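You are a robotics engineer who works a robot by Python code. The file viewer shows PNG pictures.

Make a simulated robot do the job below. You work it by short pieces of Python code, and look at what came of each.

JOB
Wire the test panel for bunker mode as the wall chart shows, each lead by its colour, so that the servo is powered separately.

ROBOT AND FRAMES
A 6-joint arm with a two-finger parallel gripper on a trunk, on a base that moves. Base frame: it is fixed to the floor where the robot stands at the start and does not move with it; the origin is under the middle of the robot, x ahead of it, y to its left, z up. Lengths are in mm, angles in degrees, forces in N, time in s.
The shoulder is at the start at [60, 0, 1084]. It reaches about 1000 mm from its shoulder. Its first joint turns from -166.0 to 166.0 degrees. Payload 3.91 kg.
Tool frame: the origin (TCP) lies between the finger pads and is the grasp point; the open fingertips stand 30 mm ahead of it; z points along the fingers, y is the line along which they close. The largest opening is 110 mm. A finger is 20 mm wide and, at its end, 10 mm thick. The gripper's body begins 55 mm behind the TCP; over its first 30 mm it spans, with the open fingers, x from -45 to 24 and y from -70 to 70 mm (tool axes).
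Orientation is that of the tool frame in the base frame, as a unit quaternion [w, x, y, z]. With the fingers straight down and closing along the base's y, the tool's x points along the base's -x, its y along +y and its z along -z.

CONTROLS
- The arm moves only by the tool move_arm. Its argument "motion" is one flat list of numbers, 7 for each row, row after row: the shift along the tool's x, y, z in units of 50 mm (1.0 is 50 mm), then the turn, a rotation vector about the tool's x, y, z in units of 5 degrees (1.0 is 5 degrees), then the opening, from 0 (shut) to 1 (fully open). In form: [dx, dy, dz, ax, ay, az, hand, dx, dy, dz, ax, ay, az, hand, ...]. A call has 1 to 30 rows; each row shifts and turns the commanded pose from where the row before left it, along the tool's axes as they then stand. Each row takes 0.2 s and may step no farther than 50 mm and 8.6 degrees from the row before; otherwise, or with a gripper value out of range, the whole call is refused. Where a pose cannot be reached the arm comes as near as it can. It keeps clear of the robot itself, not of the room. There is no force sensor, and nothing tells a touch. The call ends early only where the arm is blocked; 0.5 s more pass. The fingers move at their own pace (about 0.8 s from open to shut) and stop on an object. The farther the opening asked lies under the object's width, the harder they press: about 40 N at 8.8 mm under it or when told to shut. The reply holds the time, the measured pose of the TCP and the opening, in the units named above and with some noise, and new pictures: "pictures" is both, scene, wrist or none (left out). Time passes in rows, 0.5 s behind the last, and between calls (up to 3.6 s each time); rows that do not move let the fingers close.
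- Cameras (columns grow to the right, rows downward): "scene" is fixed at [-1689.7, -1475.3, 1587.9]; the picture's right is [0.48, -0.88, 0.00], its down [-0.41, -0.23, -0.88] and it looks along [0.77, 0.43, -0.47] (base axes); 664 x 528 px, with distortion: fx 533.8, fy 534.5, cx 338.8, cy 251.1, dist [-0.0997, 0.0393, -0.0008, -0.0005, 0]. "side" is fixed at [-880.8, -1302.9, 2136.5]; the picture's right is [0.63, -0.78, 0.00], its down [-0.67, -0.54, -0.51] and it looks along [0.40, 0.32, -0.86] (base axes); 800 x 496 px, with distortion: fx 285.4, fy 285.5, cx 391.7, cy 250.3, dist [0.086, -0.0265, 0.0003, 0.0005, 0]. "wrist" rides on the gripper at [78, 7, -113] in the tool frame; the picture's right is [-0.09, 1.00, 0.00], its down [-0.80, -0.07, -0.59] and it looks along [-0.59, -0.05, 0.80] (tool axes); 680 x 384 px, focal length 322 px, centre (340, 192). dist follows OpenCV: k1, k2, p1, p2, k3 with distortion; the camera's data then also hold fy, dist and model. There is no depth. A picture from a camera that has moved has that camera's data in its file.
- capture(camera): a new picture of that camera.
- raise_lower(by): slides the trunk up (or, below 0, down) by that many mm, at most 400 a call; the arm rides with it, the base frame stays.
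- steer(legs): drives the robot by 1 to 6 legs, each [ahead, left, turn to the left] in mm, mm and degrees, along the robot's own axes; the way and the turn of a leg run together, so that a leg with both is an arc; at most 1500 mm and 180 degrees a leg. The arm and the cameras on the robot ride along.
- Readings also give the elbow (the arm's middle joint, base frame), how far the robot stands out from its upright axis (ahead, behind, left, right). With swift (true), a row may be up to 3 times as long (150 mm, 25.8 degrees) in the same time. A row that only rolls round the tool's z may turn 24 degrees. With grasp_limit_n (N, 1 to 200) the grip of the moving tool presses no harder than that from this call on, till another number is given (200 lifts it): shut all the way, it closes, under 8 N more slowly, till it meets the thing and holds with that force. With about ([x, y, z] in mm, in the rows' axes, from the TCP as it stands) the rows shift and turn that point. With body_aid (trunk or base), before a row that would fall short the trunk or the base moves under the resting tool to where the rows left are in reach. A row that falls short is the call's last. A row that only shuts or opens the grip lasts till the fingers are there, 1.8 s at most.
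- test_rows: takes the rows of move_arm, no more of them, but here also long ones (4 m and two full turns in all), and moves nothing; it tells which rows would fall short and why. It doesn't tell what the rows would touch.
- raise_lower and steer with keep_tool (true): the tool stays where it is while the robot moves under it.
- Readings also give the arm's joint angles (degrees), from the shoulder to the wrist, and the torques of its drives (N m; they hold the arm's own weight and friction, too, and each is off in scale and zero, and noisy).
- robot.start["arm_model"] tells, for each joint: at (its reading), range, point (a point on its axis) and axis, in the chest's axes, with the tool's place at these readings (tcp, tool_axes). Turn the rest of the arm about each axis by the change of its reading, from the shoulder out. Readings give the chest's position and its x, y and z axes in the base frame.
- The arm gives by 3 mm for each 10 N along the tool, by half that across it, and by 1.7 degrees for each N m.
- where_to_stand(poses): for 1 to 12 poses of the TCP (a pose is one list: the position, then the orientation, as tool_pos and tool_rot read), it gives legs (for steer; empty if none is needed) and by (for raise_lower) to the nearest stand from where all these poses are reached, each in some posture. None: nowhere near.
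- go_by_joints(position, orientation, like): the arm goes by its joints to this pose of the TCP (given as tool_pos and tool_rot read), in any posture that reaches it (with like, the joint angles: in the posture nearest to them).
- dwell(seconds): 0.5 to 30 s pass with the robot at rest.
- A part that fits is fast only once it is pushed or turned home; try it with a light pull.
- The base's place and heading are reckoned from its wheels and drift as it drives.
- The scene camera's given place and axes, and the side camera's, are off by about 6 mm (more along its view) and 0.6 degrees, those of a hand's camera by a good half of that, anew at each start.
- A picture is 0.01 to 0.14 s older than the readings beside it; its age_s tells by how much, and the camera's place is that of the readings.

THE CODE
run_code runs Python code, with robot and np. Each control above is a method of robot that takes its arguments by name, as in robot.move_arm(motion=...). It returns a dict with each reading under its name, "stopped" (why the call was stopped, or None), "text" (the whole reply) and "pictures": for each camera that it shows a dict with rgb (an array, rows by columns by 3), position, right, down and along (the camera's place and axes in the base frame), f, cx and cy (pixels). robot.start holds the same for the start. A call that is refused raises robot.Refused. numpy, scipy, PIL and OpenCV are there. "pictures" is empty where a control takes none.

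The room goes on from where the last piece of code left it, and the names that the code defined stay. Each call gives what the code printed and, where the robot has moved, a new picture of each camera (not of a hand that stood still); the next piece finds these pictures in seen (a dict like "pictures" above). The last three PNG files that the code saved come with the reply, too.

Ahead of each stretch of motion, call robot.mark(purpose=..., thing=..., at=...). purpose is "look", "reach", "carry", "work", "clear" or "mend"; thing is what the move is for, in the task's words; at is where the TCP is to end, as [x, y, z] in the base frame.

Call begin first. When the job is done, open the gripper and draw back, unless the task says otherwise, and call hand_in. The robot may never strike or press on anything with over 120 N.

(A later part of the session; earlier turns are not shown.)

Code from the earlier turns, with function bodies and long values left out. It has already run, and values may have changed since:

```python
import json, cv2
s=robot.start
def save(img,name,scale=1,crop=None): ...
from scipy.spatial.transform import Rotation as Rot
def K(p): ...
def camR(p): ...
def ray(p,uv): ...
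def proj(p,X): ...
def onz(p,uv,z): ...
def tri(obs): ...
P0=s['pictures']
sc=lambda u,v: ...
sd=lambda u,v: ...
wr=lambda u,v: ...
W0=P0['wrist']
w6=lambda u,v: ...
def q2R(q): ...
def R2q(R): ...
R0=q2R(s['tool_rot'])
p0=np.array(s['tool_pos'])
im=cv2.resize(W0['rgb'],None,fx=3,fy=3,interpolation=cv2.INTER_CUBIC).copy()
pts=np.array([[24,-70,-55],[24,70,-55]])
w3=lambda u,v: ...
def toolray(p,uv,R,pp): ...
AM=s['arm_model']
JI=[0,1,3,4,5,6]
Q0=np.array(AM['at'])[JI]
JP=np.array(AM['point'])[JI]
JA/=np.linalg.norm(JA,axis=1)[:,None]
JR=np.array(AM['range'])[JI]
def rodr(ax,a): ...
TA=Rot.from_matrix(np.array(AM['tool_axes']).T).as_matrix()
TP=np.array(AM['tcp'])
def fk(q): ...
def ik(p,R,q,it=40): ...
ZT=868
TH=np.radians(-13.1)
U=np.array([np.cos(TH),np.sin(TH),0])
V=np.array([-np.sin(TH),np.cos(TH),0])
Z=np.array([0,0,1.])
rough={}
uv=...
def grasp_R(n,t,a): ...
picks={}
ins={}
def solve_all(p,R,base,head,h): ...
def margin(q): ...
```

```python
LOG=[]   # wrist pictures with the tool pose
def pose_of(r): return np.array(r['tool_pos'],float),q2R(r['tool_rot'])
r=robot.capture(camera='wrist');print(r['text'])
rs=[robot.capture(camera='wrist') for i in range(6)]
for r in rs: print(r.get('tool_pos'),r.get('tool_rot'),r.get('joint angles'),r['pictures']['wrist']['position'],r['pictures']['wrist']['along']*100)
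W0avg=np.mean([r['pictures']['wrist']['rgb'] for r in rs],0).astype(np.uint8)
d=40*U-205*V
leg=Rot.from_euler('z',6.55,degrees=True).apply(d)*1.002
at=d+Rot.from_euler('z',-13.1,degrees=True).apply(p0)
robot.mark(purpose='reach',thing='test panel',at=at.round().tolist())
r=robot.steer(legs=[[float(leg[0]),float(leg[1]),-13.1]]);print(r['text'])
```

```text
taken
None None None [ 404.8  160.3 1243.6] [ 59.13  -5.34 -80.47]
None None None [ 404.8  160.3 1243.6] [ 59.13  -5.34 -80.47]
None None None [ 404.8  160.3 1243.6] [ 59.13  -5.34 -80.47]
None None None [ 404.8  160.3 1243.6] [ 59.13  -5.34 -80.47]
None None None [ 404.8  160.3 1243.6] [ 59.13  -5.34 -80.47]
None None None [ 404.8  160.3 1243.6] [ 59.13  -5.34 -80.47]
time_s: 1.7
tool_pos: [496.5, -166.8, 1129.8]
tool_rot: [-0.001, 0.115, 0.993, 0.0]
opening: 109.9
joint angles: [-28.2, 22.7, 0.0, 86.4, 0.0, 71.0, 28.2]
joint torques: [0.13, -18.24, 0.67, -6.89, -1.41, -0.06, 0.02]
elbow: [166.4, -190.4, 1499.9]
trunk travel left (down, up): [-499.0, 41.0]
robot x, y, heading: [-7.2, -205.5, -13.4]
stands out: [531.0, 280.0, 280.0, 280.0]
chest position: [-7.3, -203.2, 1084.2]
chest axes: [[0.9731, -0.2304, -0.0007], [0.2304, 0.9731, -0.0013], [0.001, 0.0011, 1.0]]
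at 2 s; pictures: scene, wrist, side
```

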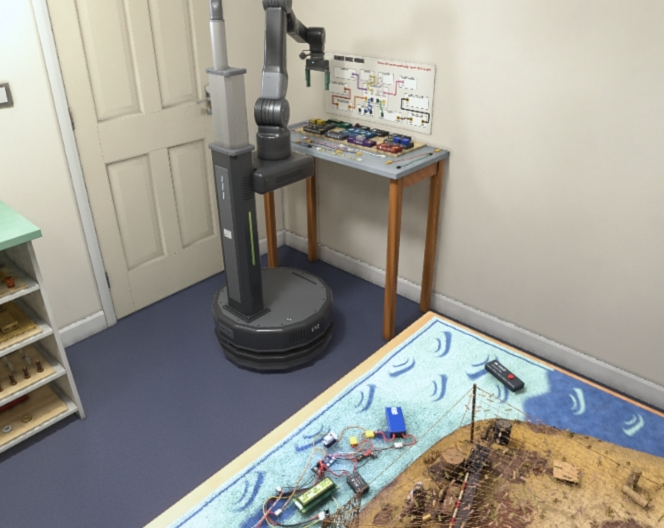

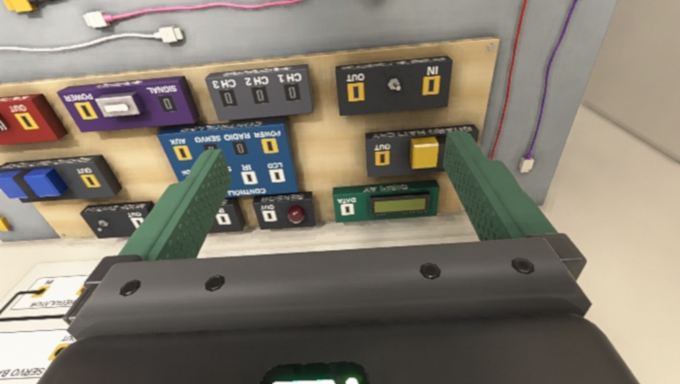

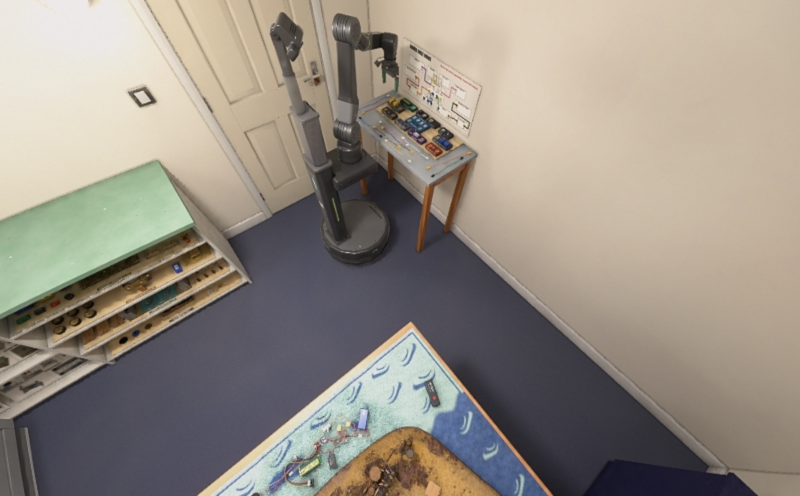

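```python
last=r
def avgcap(cam='wrist',n=6):
    ps=[robot.capture(camera=cam)['pictures'][cam] for i in range(n)]
    p=dict(ps[0]);p['rgb']=np.mean([q['rgb'] for q in ps],0).round().astype(np.uint8)
    p['noise']=float(np.std([q['rgb'].astype(float) for q in ps],0).mean());return p
CMD=list(pose_of(r));HAND=[1.0]
def snap(name=''):
    p=avgcap();p['tp'],p['tR']=pose_of(last);p['cp'],p['cR']=CMD[0].copy(),CMD[1].copy();p['q']=np.array(last['joint angles'])[JI];p['open']=last['opening'];p['name']=name
    p['chest']=(np.array(last['chest position']),np.array(last['chest axes']))
    LOG.append(p);return p
p=snap('after steer');print(p['noise'],p['position'],(p['position']-p['tp'])@p['tR'],p['tR'].T@camR(p)*100)
print((seen['wrist']['position']-p['tp'])@p['tR'])
save(p['rgb'][::-1,::-1].copy(),'a.png',3,(60,100,680,384))
T=lambda X:np.array([X@U,X@V,X[2]])
B=lambda u,v,z:u*U+v*V+z*Z
for n,a,b in [('sw_in',(304,275),(431,86)),('sw_out',(160,259),(356,92)),('bat',(246,382),(381,158)),('disp',(204,459),(347.5,209.5)),('sens',(40,445),(268.5,215)),('lcd',(38,374),(276,175)),('pur',(550,435),(527,165))]:
    X,e=tri([(W0,wr(*a)),(p,b)]);print(n,T(X),e)
```

```text
5.11610759023296 [ 422.2 -141.1 1242.5] [  78.43    8.01 -112.55] [[ -8.86 -80.01 -59.32]
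 [ 99.61  -7.05  -5.37]
 [  0.12 -59.57  80.32]]
[  78.43    8.01 -112.55]
sw_in [566.86  46.2  890.63] [0.36, 0.42]
sw_out [566.34 -35.68 892.1 ] [0.29, 0.27]
bat [654.38  -9.22 890.72] [0.67, 0.67]
disp [733.17 -57.93 891.59] [0.23, 0.19]
sens [ 733.16 -171.06  892.83] [0.74, 0.7]
lcd [ 667.63 -146.76  890.6 ] [0.51, 0.47]
pur [698.25 192.8  864.06] [0.09, 0.15]
at 2 s; pictures: a.png
```

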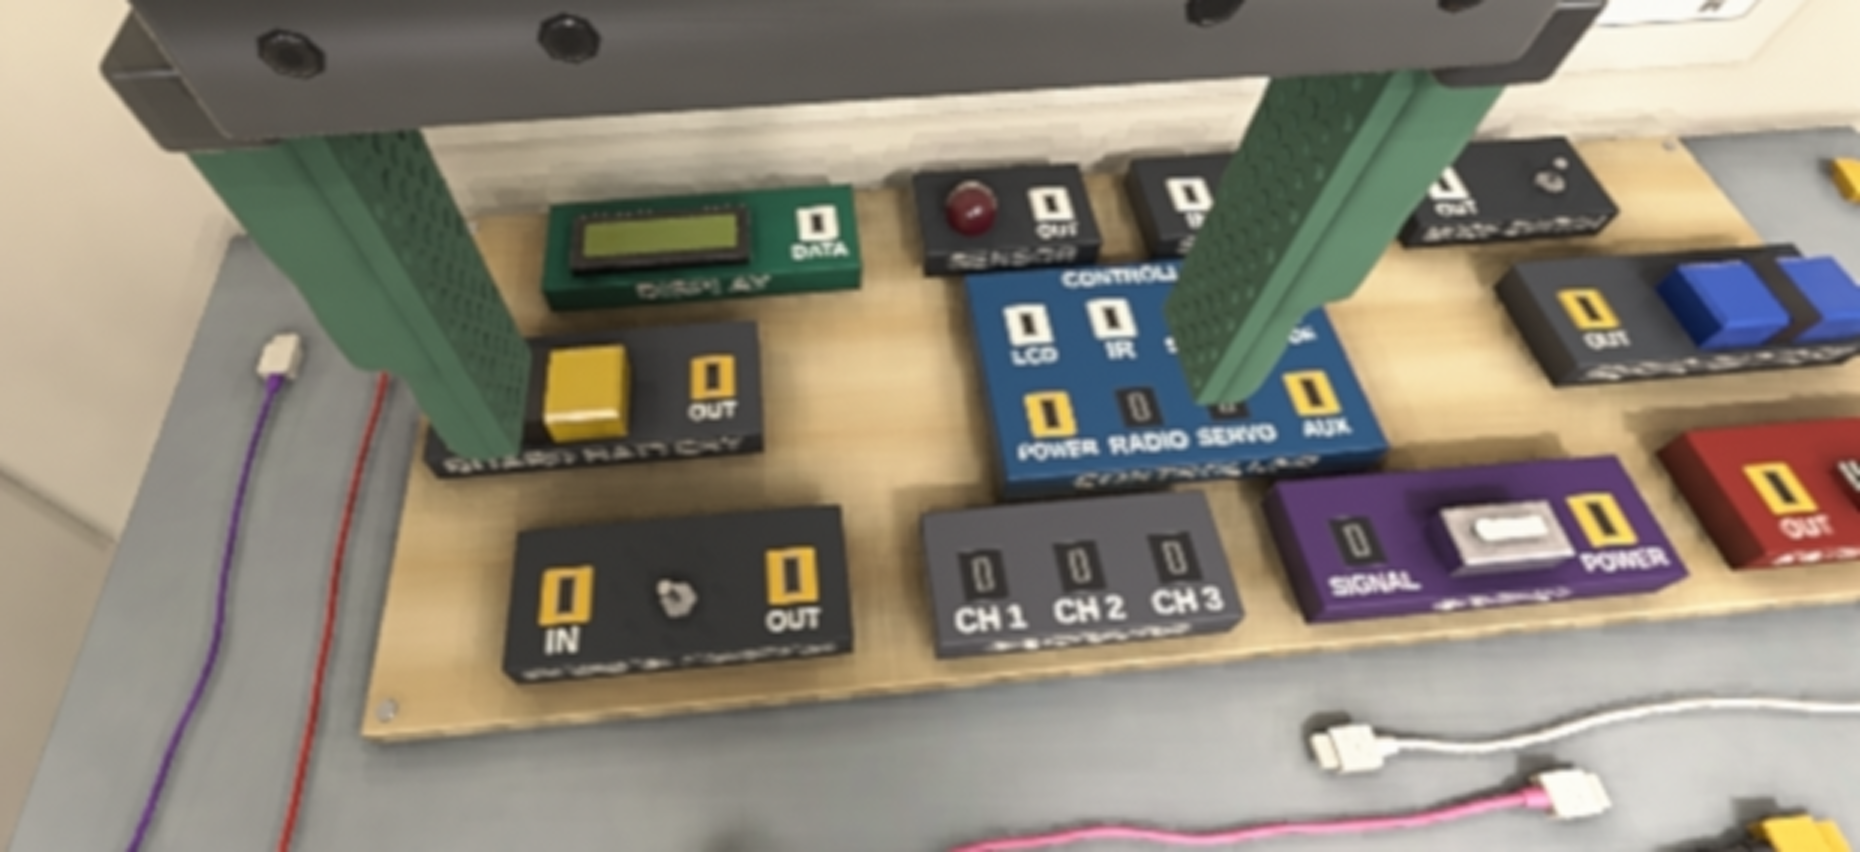

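```python
from scipy.spatial.transform import Slerp
from scipy.ndimage import gaussian_filter1d
CHEST=[np.array(last['chest position']),np.array(last['chest axes']).T]
def ikw(p,R,q): 
    Rc=Rot.from_matrix(CHEST[1]).as_matrix();return ik(Rc.T@(p-CHEST[0]),Rc.T@R,q)
def ang(Ra,Rb): return np.degrees(np.linalg.norm(Rot.from_matrix(Ra.T@Rb).as_rotvec()))
def plan(wps,vmax=42,wmax=7.5,blend=0.7,ease=True,start=None,hand0=None):
    """wps: (p,R,hand or None[,speed factor]); returns list of (p,R,hand), one a row"""
    st=start or CMD
    pts=[(np.array(st[0],float),st[1],HAND[0] if hand0 is None else hand0,1)]
    for w in wps: pts.append((np.array(w[0],float),w[1],pts[-1][2] if w[2] is None else w[2],w[3] if len(w)>3 else 1))
    dt=0.02;P=[pts[0][0]];Q=[Rot.from_matrix(pts[0][1]).as_quat()];H=[pts[0][2]]
    for a,b in zip(pts[:-1],pts[1:]):
        d=max(np.linalg.norm(b[0]-a[0])/vmax,ang(a[1],b[1])/wmax,0.02*b[3])/b[3];n=max(1,int(round(d/dt)))
        f=np.arange(1,n+1)/n;qs=Slerp([0,1],Rot.from_matrix([a[1],b[1]]))(f).as_quat()
        for fi,q in zip(f,qs):
            P.append(a[0]+(b[0]-a[0])*fi);Q.append(q if q@Q[-1]>0 else -q);H.append(a[2]+(b[2]-a[2])*fi)
    A=np.c_[P,Q,H]
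    if blend>0:
        pad=int(2*blend/dt);A=np.r_[[A[0]]*pad,A,[A[-1]]*pad];A=gaussian_filter1d(A,blend/dt,axis=0,mode='nearest',truncate=2.0)
        c=int(0.6*pad);A=np.r_[A[:1],A[c:-c],A[-1:]]
    n=max(1,int(np.ceil((len(A)-1)*dt)));idx=np.round(np.arange(1,n+1)/n*(len(A)-1)).astype(int)
    out=[(A[i,:3],Rot.from_quat(A[i,3:7]).as_matrix(),float(np.clip(A[i,7],0,1))) for i in idx]
    out[-1]=(pts[-1][0],pts[-1][1],pts[-1][2]);return out
def rows_of(path):
    p,R=CMD;m=[]
    for a,Rn,h in path:
        m+=list(R.T@(a-p)/50)+list(Rot.from_matrix(R.T@Rn).as_rotvec(degrees=True)/5)+[h];p,R=a,Rn
    return [float(x) for x in m]
def joints_along(path,q=None):
    q=np.array(last['joint angles'])[JI] if q is None else q;out=[]
    for a,R,h in path:
        q,ok=ikw(a,R,q);out.append(q if ok else q*np.nan)
    return np.array(out)
def run(path,**kw):
    global last
    n=int(np.ceil(len(path)/30));k=int(np.ceil(len(path)/n))
    for i in range(0,len(path),k):
        seg=path[i:i+k];last=robot.move_arm(motion=rows_of(seg),**kw)
        CMD[0],CMD[1]=seg[-1][0].copy(),seg[-1][1].copy();HAND[0]=seg[-1][2]
        CHEST[0],CHEST[1]=np.array(last['chest position']),np.array(last['chest axes']).T
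        tp,tR=pose_of(last)
        print('t',last['time_s'],'at',T(tp),'err',T(tp-CMD[0]),'deg %.2f'%ang(tR,CMD[1]),'open',last['opening'],'stopped',last['stopped'],'q',np.array(last['joint angles'])[JI],'chestz',CHEST[0][2])
        if last['stopped']: print(last['text']);raise RuntimeError('stopped')
    return last
def mark(purpose,thing,at): robot.mark(purpose=purpose,thing=thing,at=[round(float(x),1) for x in at])
Rdown=np.array([-U,V,-Z]).T
def rotw(axis,deg): return Rot.from_rotvec(np.array(axis,float)*np.radians(deg)).as_matrix()
CAMP=np.array([78,7.5,-113.])
RA=rotw(V,-43)@Rdown
pA=B(410,-130,1250)-RA@CAMP
path=plan([(pA,RA,1.0)]);print(T(pA),len(path));print(joints_along(path))
mark('look','wall chart',pA);run(path);p=snap('chart1')
save(p['rgb'][::-1,::-1].copy(),'a.png',3,(0,100,680,384))
```

```text
[ 544.11 -137.5  1220.55] 7
[[-27.9   20.81  88.04  -1.8   67.93  28.41]
 [-27.49  17.27  91.28  -5.33  62.28  29.45]
 [-26.88  13.64  94.83  -9.49  55.91  30.98]
 [-26.05  10.29  98.42 -14.1   49.27  33.03]
 [-24.87   7.28 102.05 -19.41  42.28  35.82]
 [-23.35   4.86 105.43 -25.3   35.47  39.39]
 [-22.25   3.69 107.35 -29.26  31.48  42.05]]
t 3.5 at [ 542.92 -138.04 1223.5 ] err [-1.2  -0.54  2.95] deg 0.14 open 109.9 stopped None q [-22.4   3.3 107.2 -29.   31.9  41.8] chestz 1084.0
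at 4 s; pictures: scene, wrist, side
```

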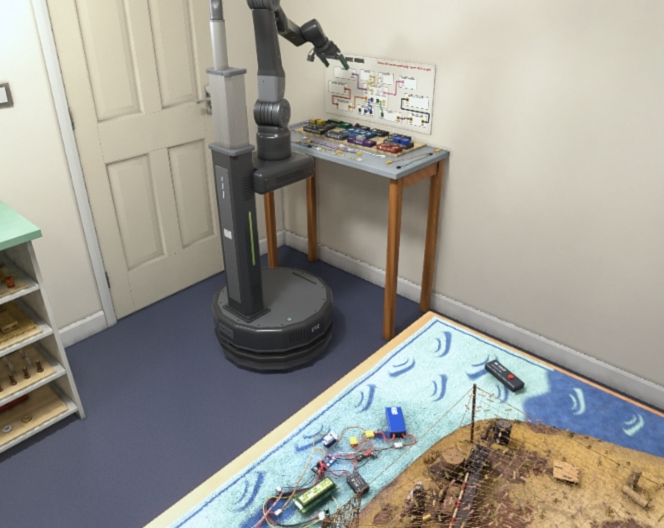

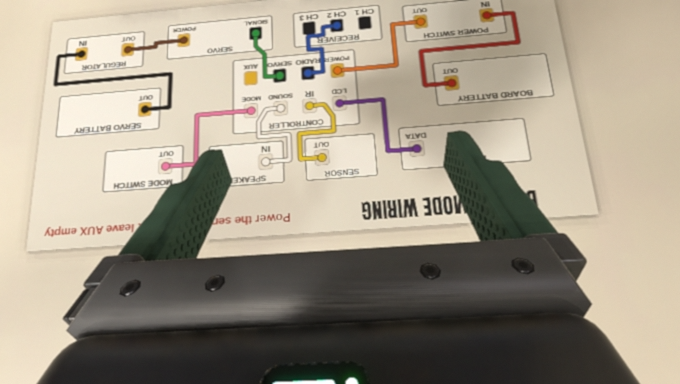

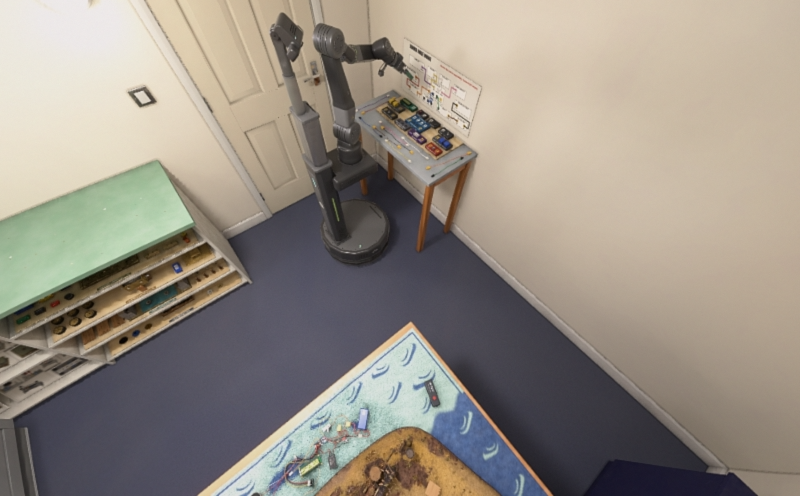

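```python
save(p['rgb'][::-1,::-1].copy(),'a.png',5,(60,130,400,384))
save(p['rgb'][::-1,::-1].copy(),'b.png',5,(330,120,680,384))
print((p['position']-p['tp'])@p['tR'],(p['position']-p['cp'])@p['cR'])
for q in LOG: print(Rot.from_matrix((R0.T@camR(W0)).T@q['tR'].T@camR(q)).as_rotvec(degrees=True))
```

```text
[  79.21    7.62 -112.36] [  78.03    7.17 -115.36]
[-0.13  0.08  0.11]
[-0.1   0.24  0.16]
at 4 s; pictures: a.png, b.png
```

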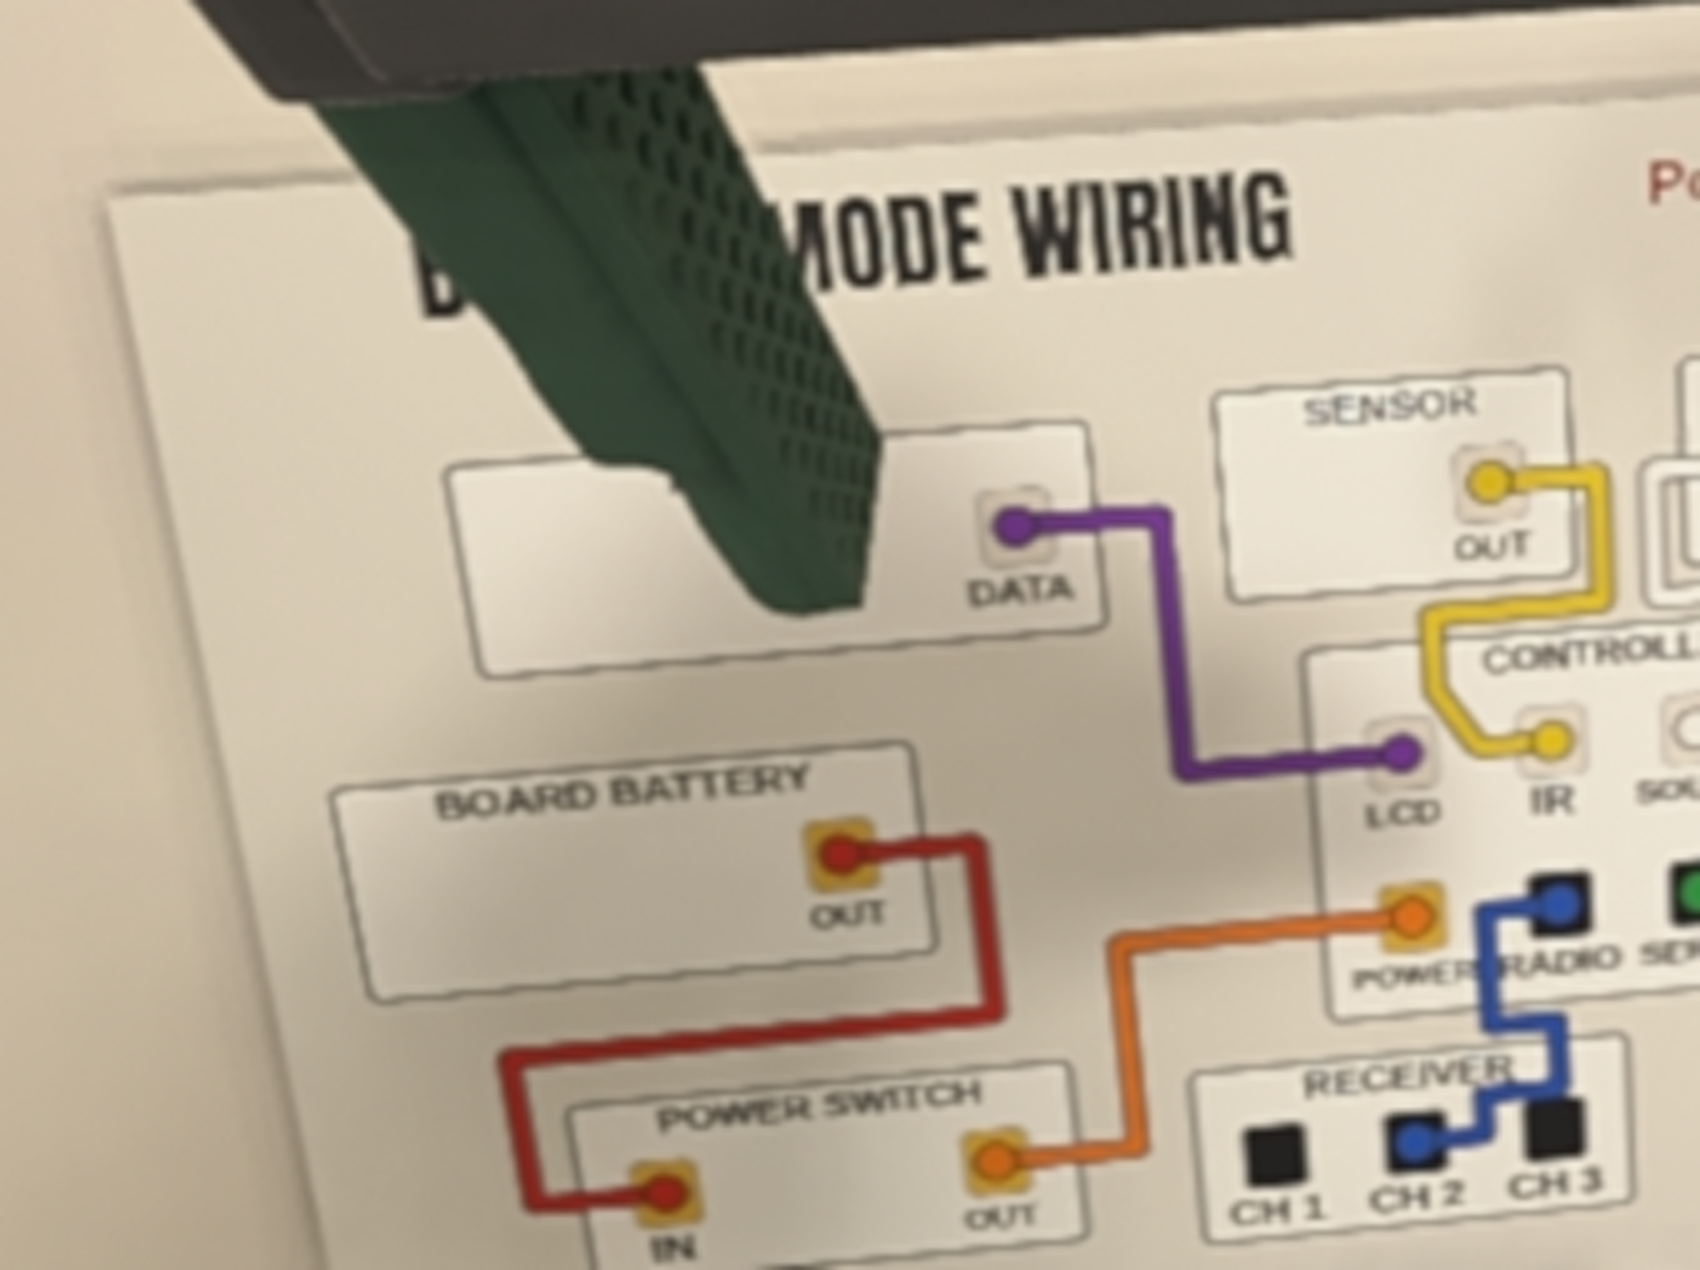

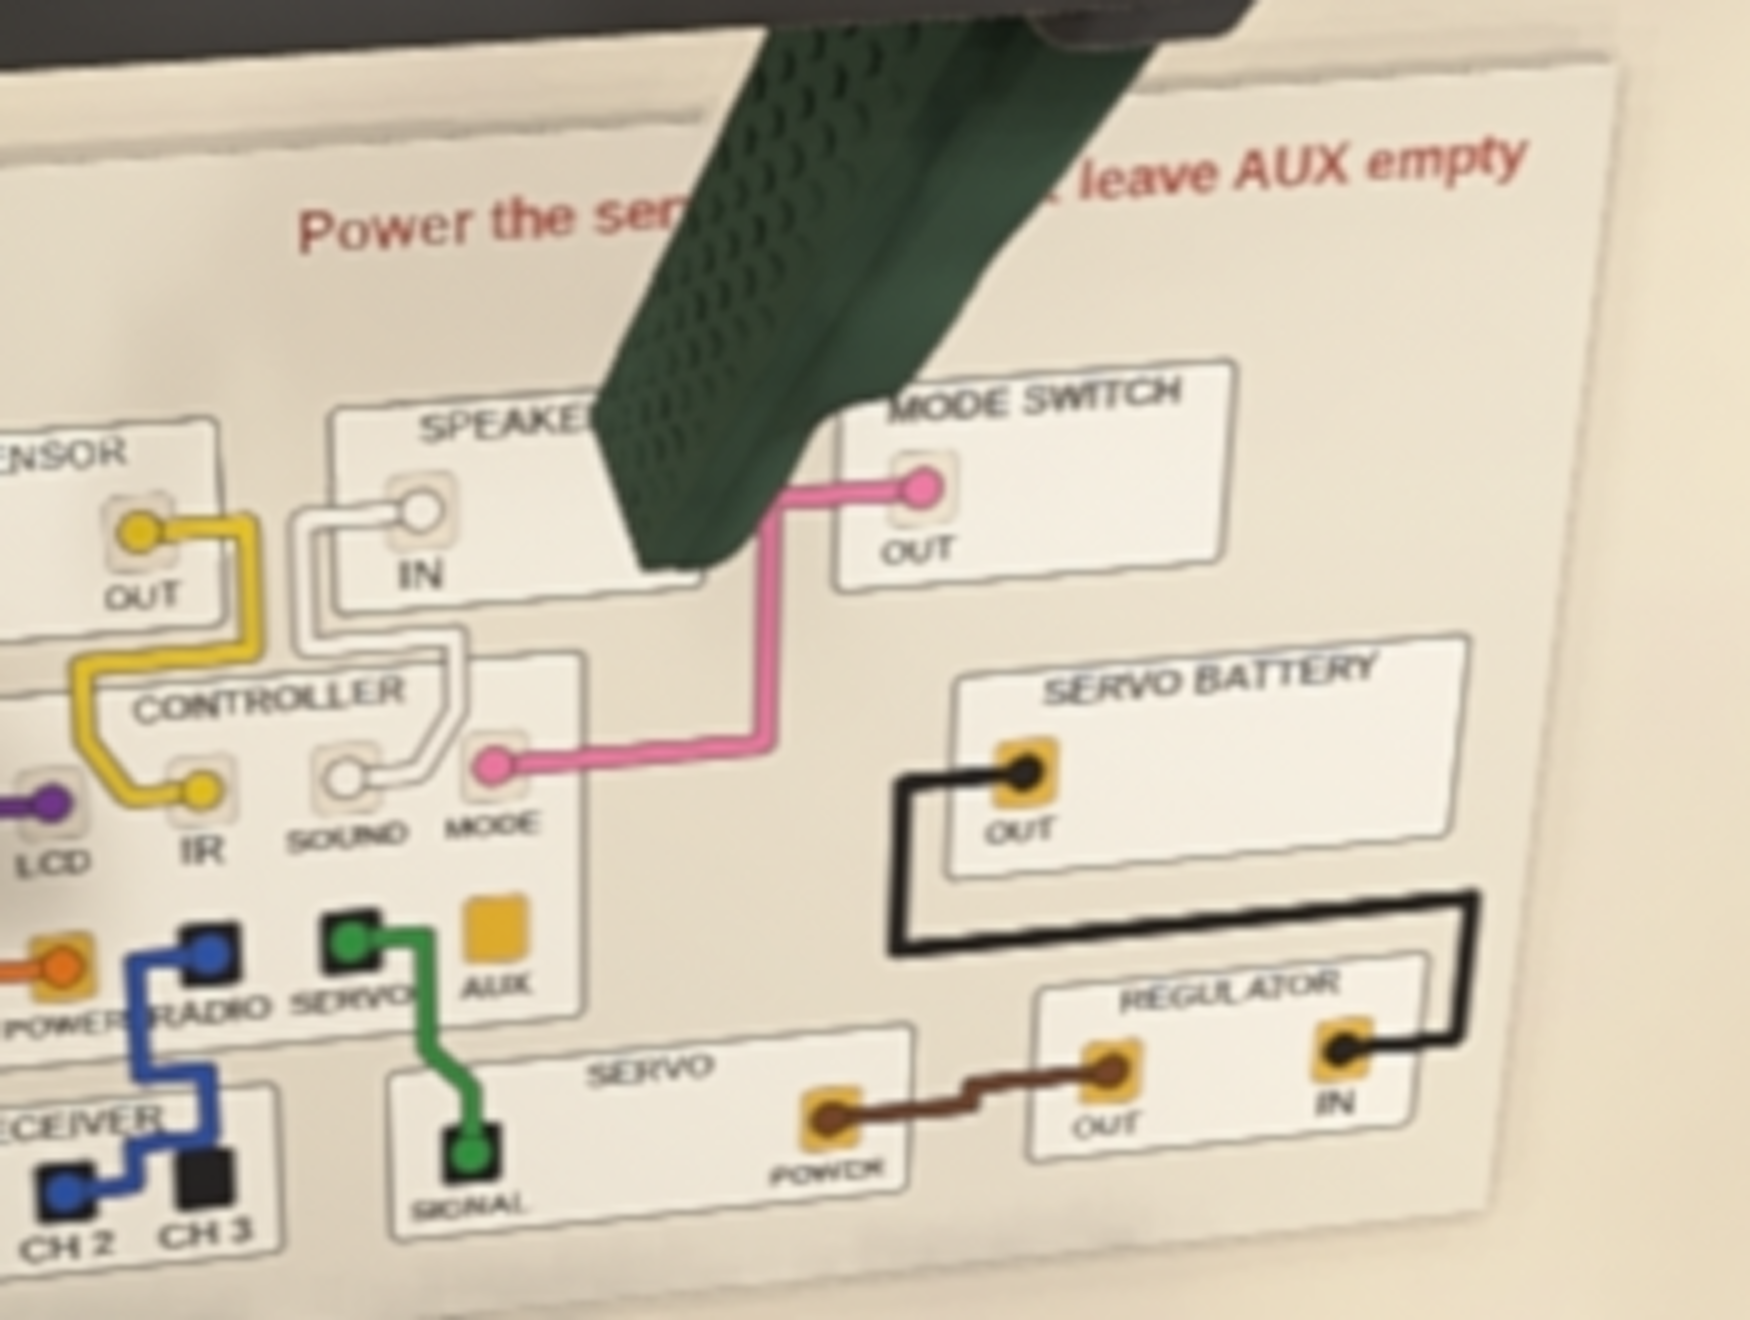

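View /workdir/runs/start0/a.png

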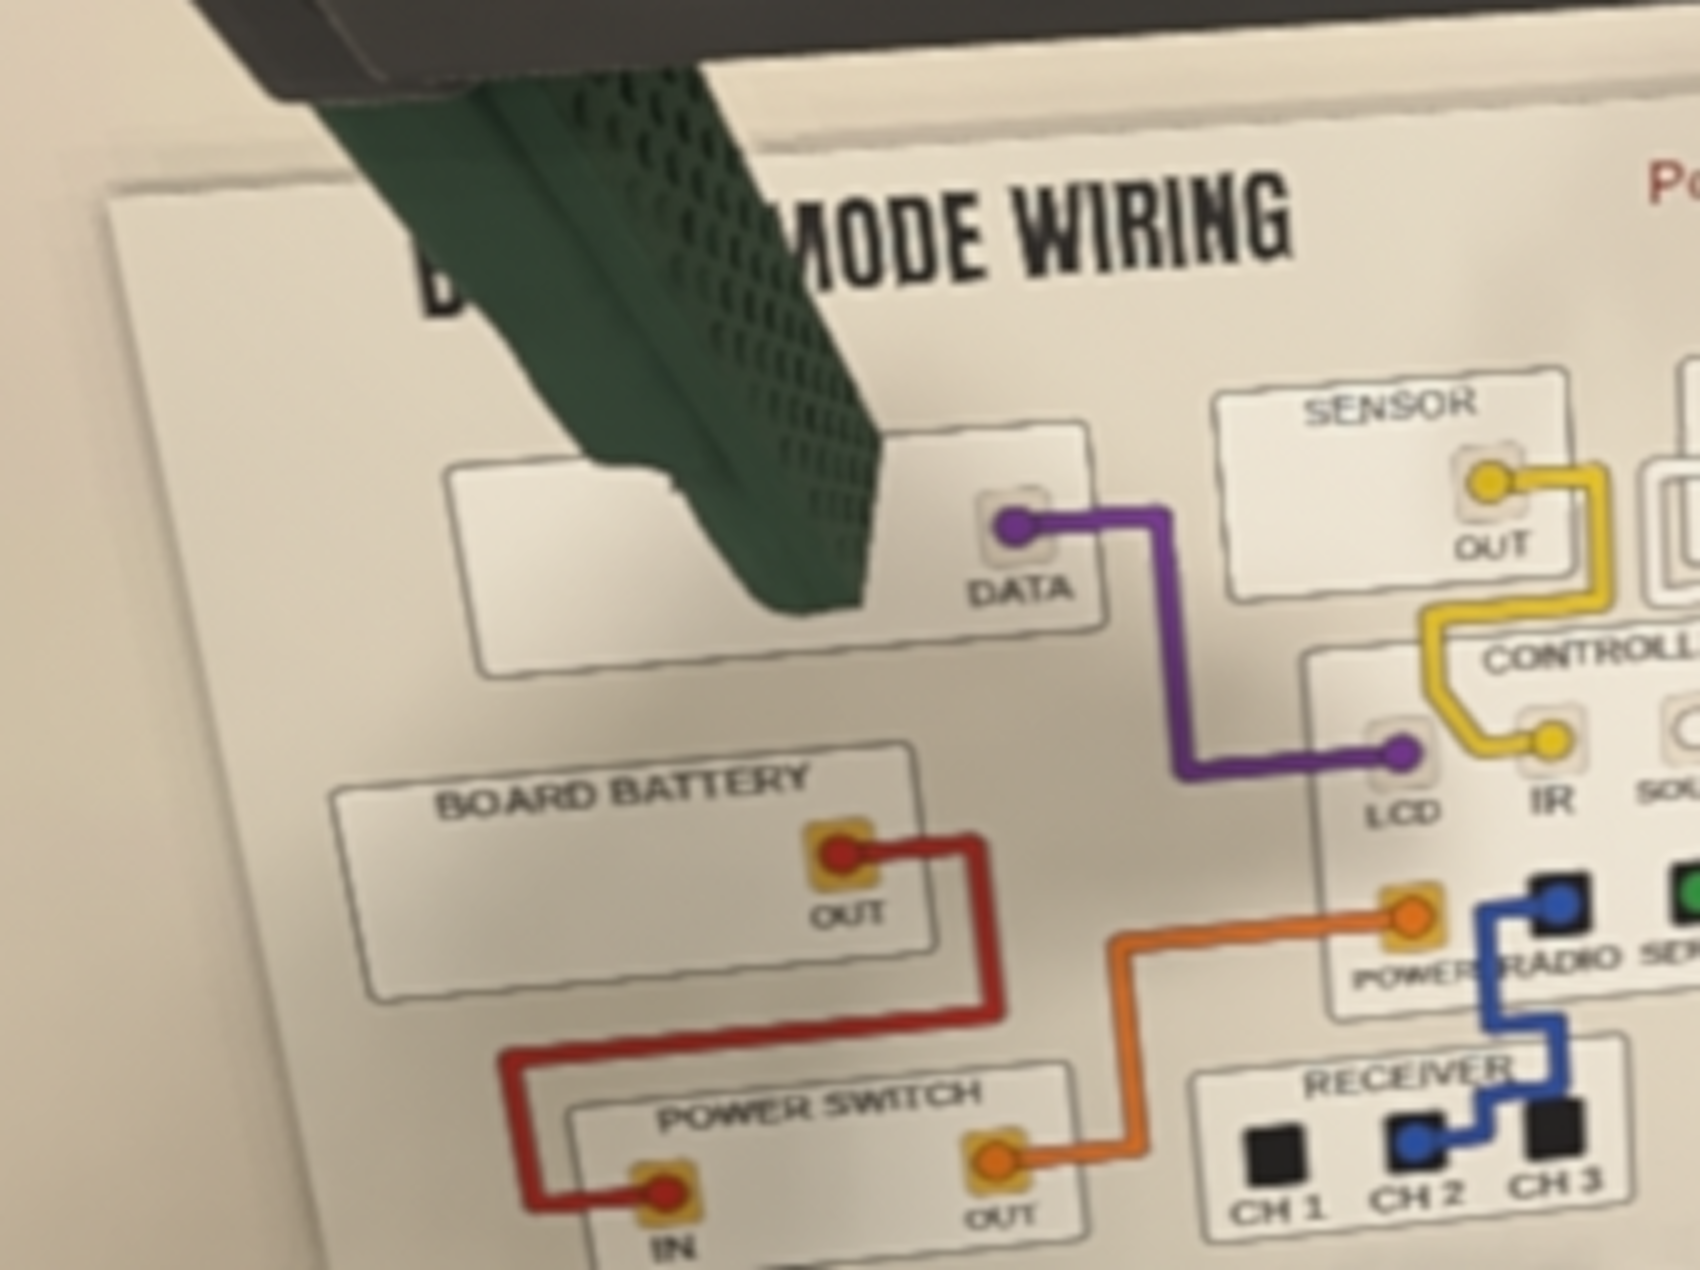

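View /workdir/runs/start0/b.png

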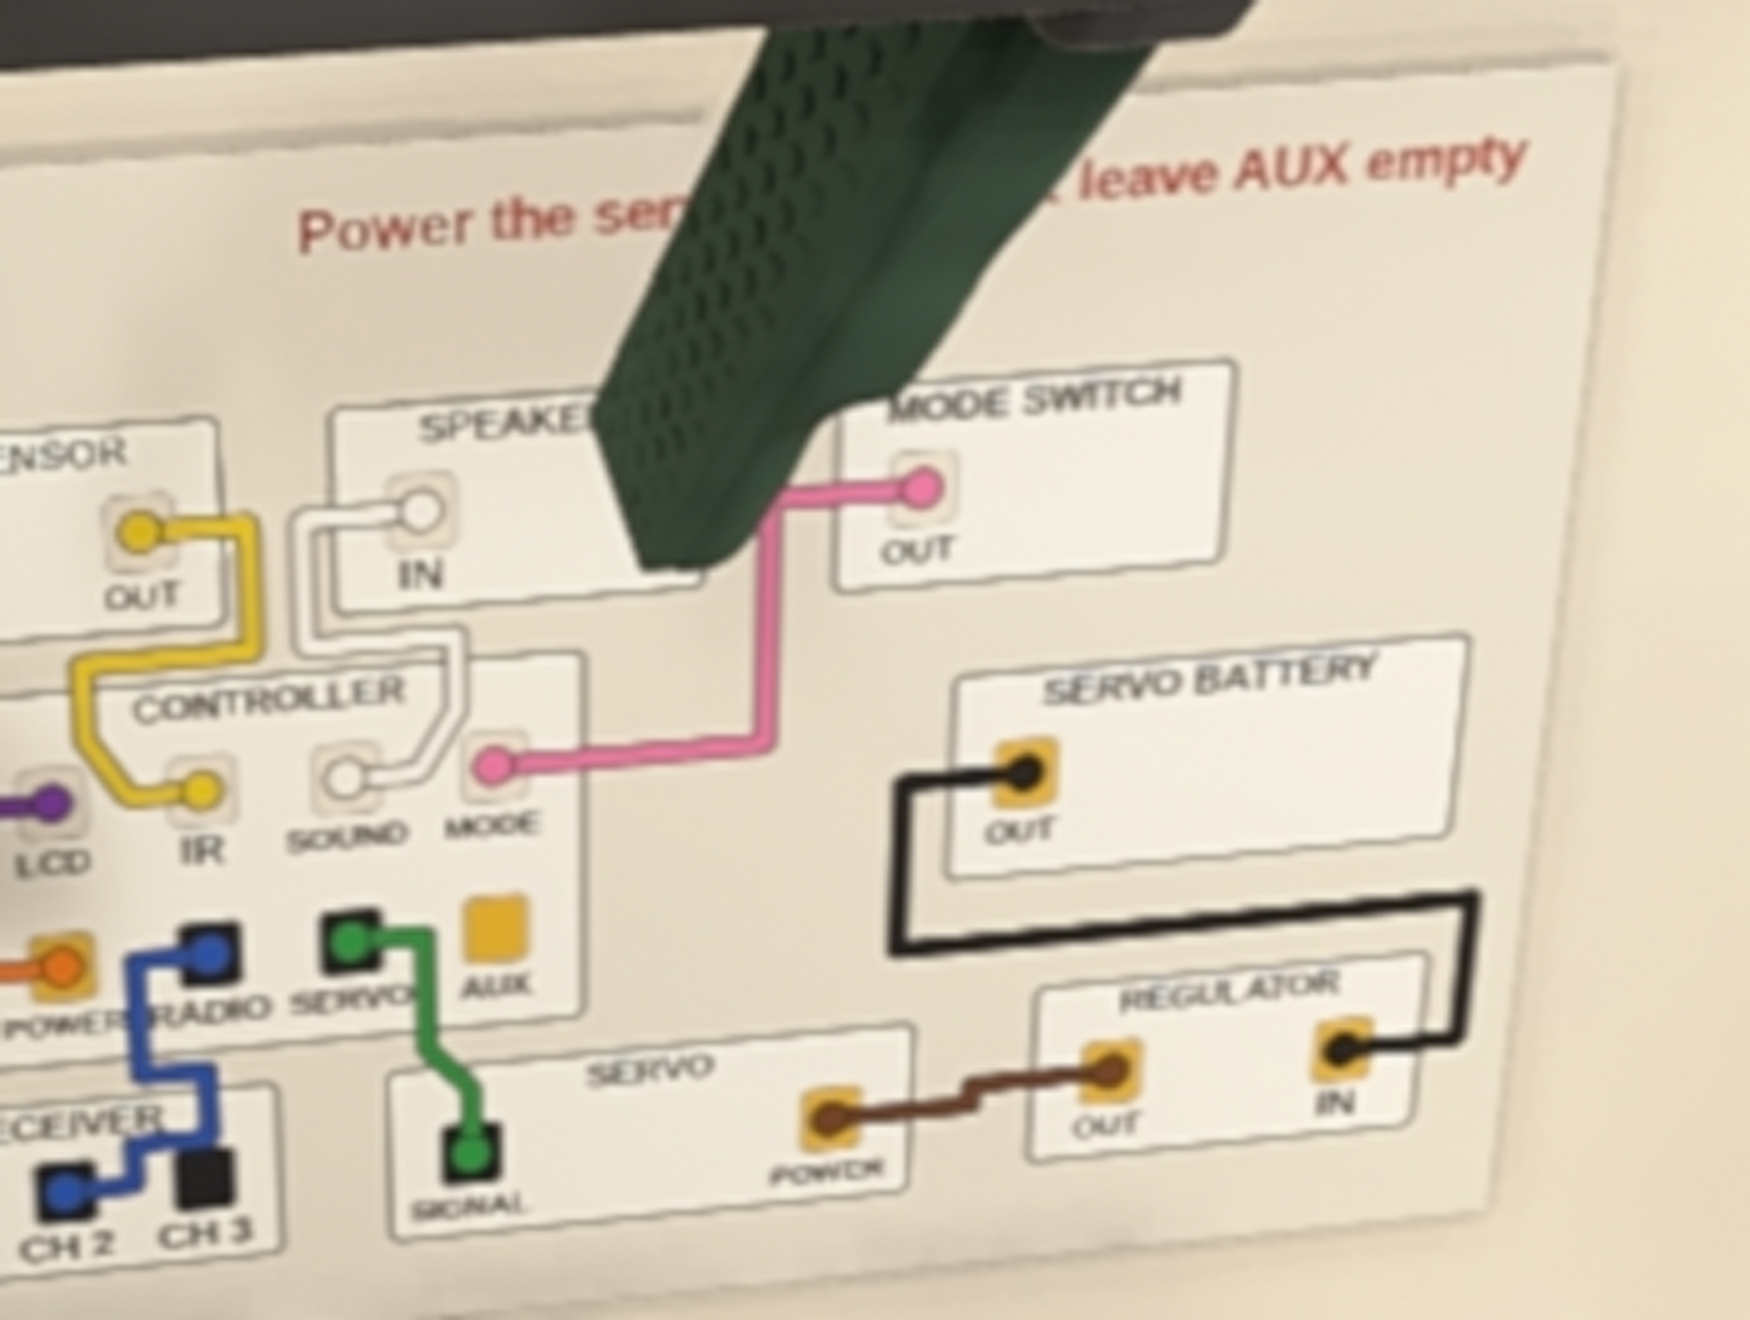

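```python
L0,L1=LOG[0],LOG[1]
fl=lambda u,v,sc,x0,y0:(679-(x0+(u+.5)/sc-.5),383-(y0+(v+.5)/sc-.5))
print('ch1',T(tri([(W0,wr(90,570)),(L1,fl(1276,1155,5,60,130))])[0]),tri([(W0,wr(90,570)),(L1,fl(1276,1155,5,60,130))])[1])
X,e=tri([(L0,(42,291)),(L1,fl(1342,1047,5,330,120))]);print('reg in',T(X),e)
def onu(p,uv,u):
    r=ray(p,uv); return p['position']+r*(u-p['position']@U)/(r@U)
def ortho(p,z,u0,u1,v0,v1,sc=2,plane=None):
    us=np.arange(u1,u0,-1/sc);vs=np.arange(v1,v0,-1/sc);VV,UU=np.meshgrid(vs,us)
    X=UU[...,None]*U+VV[...,None]*V+z*Z
    c=(X-p['position'])@camR(p);zz=np.maximum(c[...,2],1e-3)
    mx=(c[...,0]/zz*p['f']+p['cx']).astype(np.float32);my=(c[...,1]/zz*p['f']+p['cy']).astype(np.float32)
    return cv2.remap(p['rgb'],mx,my,cv2.INTER_CUBIC)
def grid(im,u0,u1,v0,v1,sc,step=50):
    im=im.copy()
    for u in range(int(np.ceil(u0/step))*step,int(u1),step):
        y=int(round((u1-u)*sc));cv2.line(im,(0,y),(12,y),(255,0,0),1);cv2.putText(im,str(u),(14,y+4),0,.4,(255,0,0),1)
        for v in range(int(np.ceil(v0/step))*step,int(v1),step):
            x=int(round((v1-v)*sc));cv2.drawMarker(im,(x,y),(255,0,0),cv2.MARKER_CROSS,5,1)
    for v in range(int(np.ceil(v0/step))*step,int(v1),step):
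        x=int(round((v1-v)*sc));cv2.line(im,(x,0),(x,10),(255,0,0),1);cv2.putText(im,str(v),(x-14,22),0,.4,(255,0,0),1)
    return im
box=(440,830,-650,250)
save(grid(ortho(L0,871,*box,sc=1.6),*box,1.6),'a.png')
```

```text
ch1 [ 777.82 -104.54  963.25] [0.03, 0.03]
reg in [ 780.98 -489.6   965.15] [0.2, 0.18]
at 4 s; pictures: a.png
```

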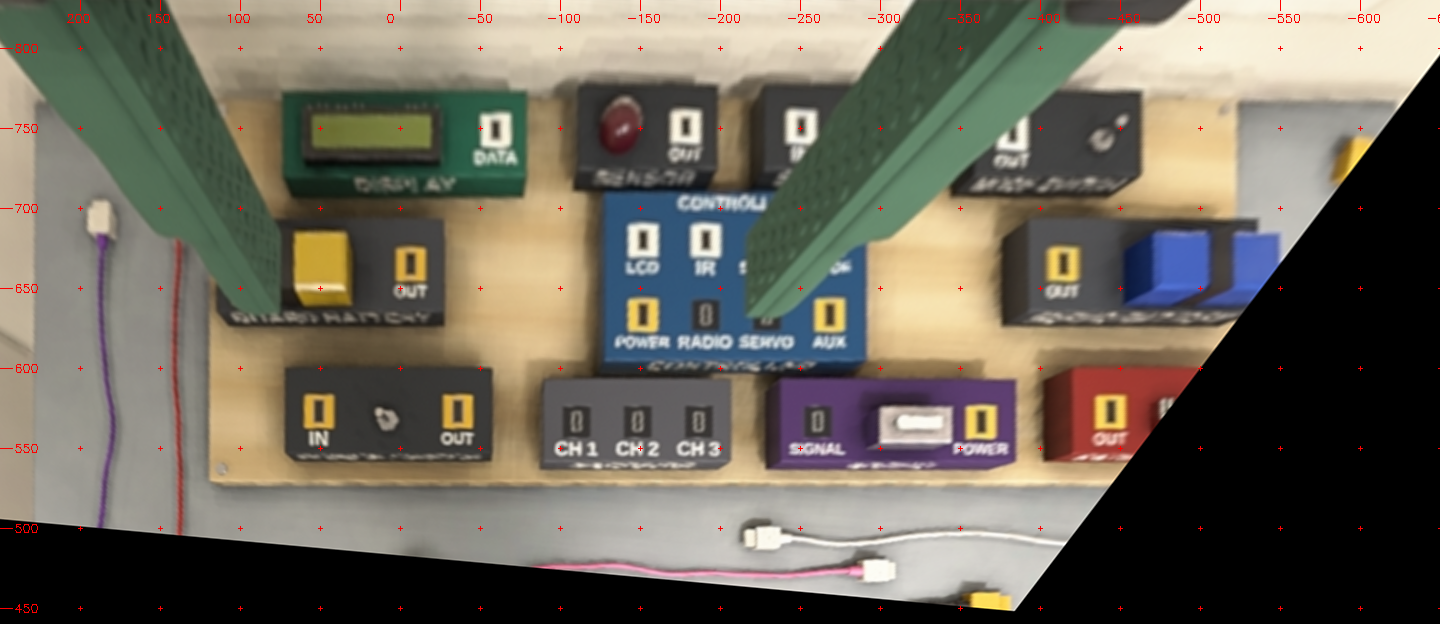

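```python
def tile(ims,w=None):
    h=max(i.shape[0] for i in ims);return np.hstack([np.pad(i,((0,h-i.shape[0]),(0,4),(0,0))) for i in ims])
W0a=dict(W0);W0a['rgb']=W0avg
ims=[]
for P,z,(u,v) in [(W0a,869,(437,149)),(W0a,867,(422,199)),(W0a,867,(472,-5)),(L0,867,(494,-224)),(L0,891,(566,46)),(L0,891,(560,-143))]:
    box=(u-25,u+25,v-25,v+25);ims.append(grid(ortho(P,z,*box,sc=10),*box,10,10))
save(np.vstack([tile(ims[:3]),tile(ims[3:])]),'a.png')
f3=lambda u,v:fl(u,v,3,60,100)
for n,a,b in [('sw toggle tip',w6(660,813),f3(663,587)),('bat yellow front R',wr(281,372),f3(628,408)),('sw top FL',w6(998,727),f3(504,657)),('sw bot FL',w6(1033,690),f3(510,683)),('board FL',w6(1312,655),f3(364,735)),('screw',w6(1265,695),f3(387,710)),('dome',wr(90,452),f3(971,210))]:
    X,e=tri([(W0,a),(L0,b)]);print(n,T(X),e)
```

```text
sw toggle tip [560.2    8.34 907.54] [0.17, 0.14]
bat yellow front R [634.27  23.93 902.61] [0.27, 0.34]
sw top FL [545.05  65.96 888.27] [1.62, 1.83]
sw bot FL [541.14  67.41 874.86] [0.28, 0.34]
board FL [530.38 120.53 864.97] [0.45, 0.54]
screw [537.46 111.95 870.18] [0.07, 0.05]
dome [ 727.83 -130.02  899.76] [0.76, 0.73]
at 4 s; pictures: a.png
```

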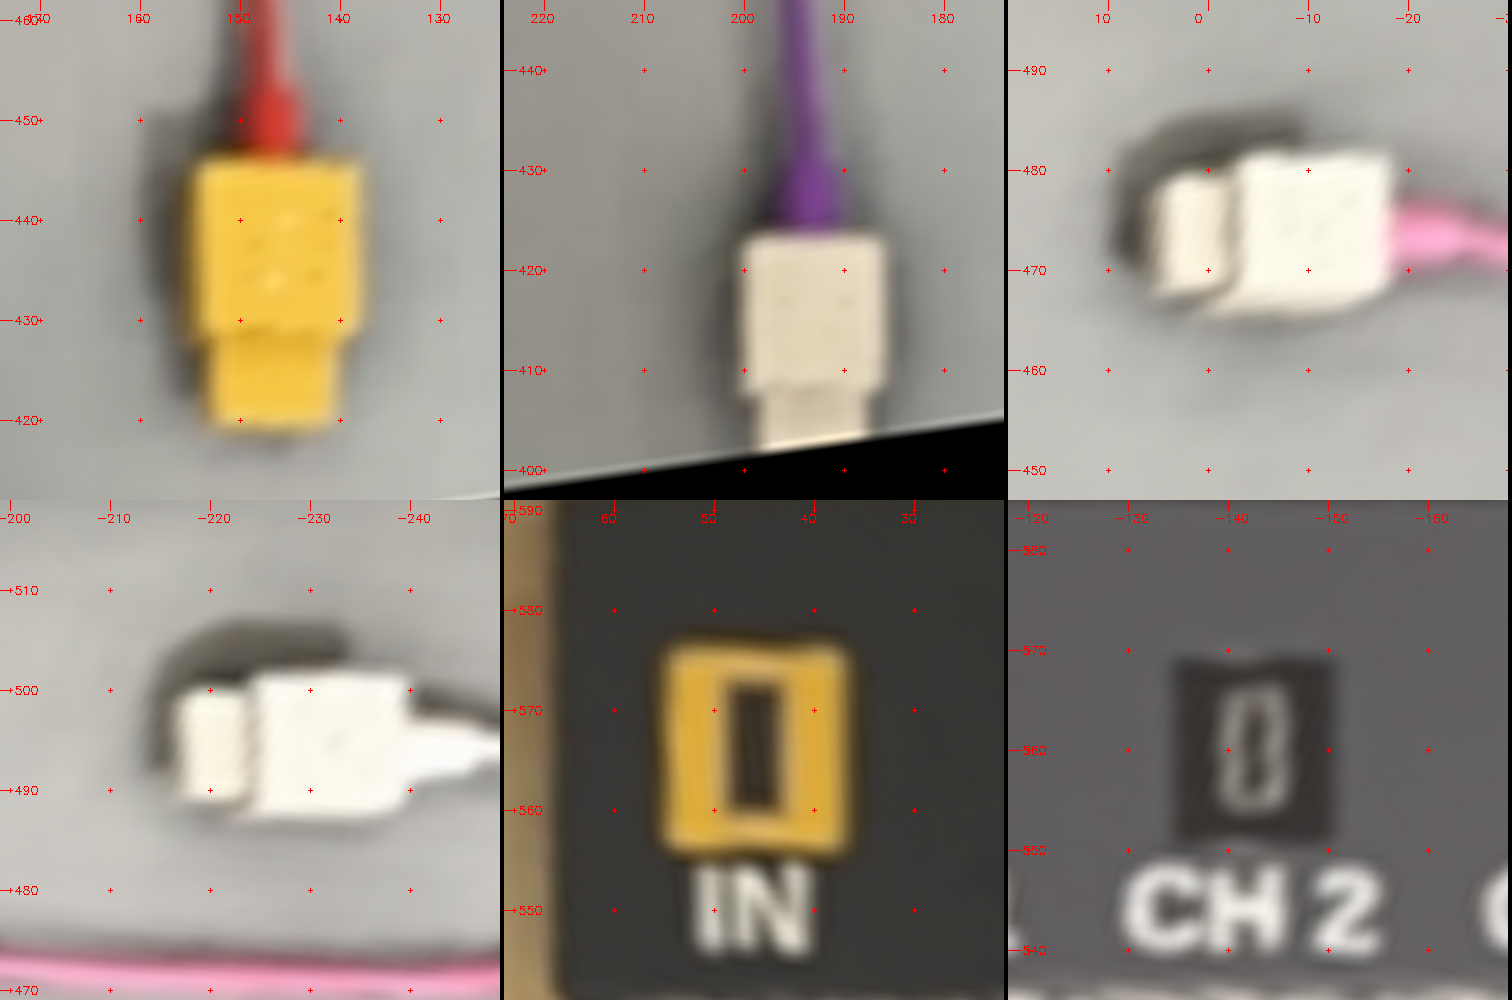

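```python
RS=rotw(V,18)@Rdown
pS=B(450,60,1165)-RS@CAMP
path=plan([(pS,RS,34/110)]);J=joints_along(path);print(T(pS),len(path),J[-1],np.nanmin([margin(q) for q in J],0))
mark('reach','red lead',pS);run(path);p=snap('S1')
box=(370,650,-300,250)
save(grid(ortho(p,866,*box,sc=2.5),*box,2.5),'a.png')
save(p['rgb'],'b.png',6,(260,100,420,260))
```

```text
[ 489.26   52.5  1033.43] 10 [-36.55  38.52  79.46  10.84  76.98  32.5 ] [127.45  79.48  45.87 137.02  38.02 130.38]
t 6.7 at [ 489.09   51.8  1032.8 ] err [-0.18 -0.7  -0.63] deg 0.08 open 33.8 stopped None q [-36.4  38.   80.1  10.9  76.8  32.3] chestz 1083.5
at 7 s; pictures: scene, wrist, side, a.png, b.png
```

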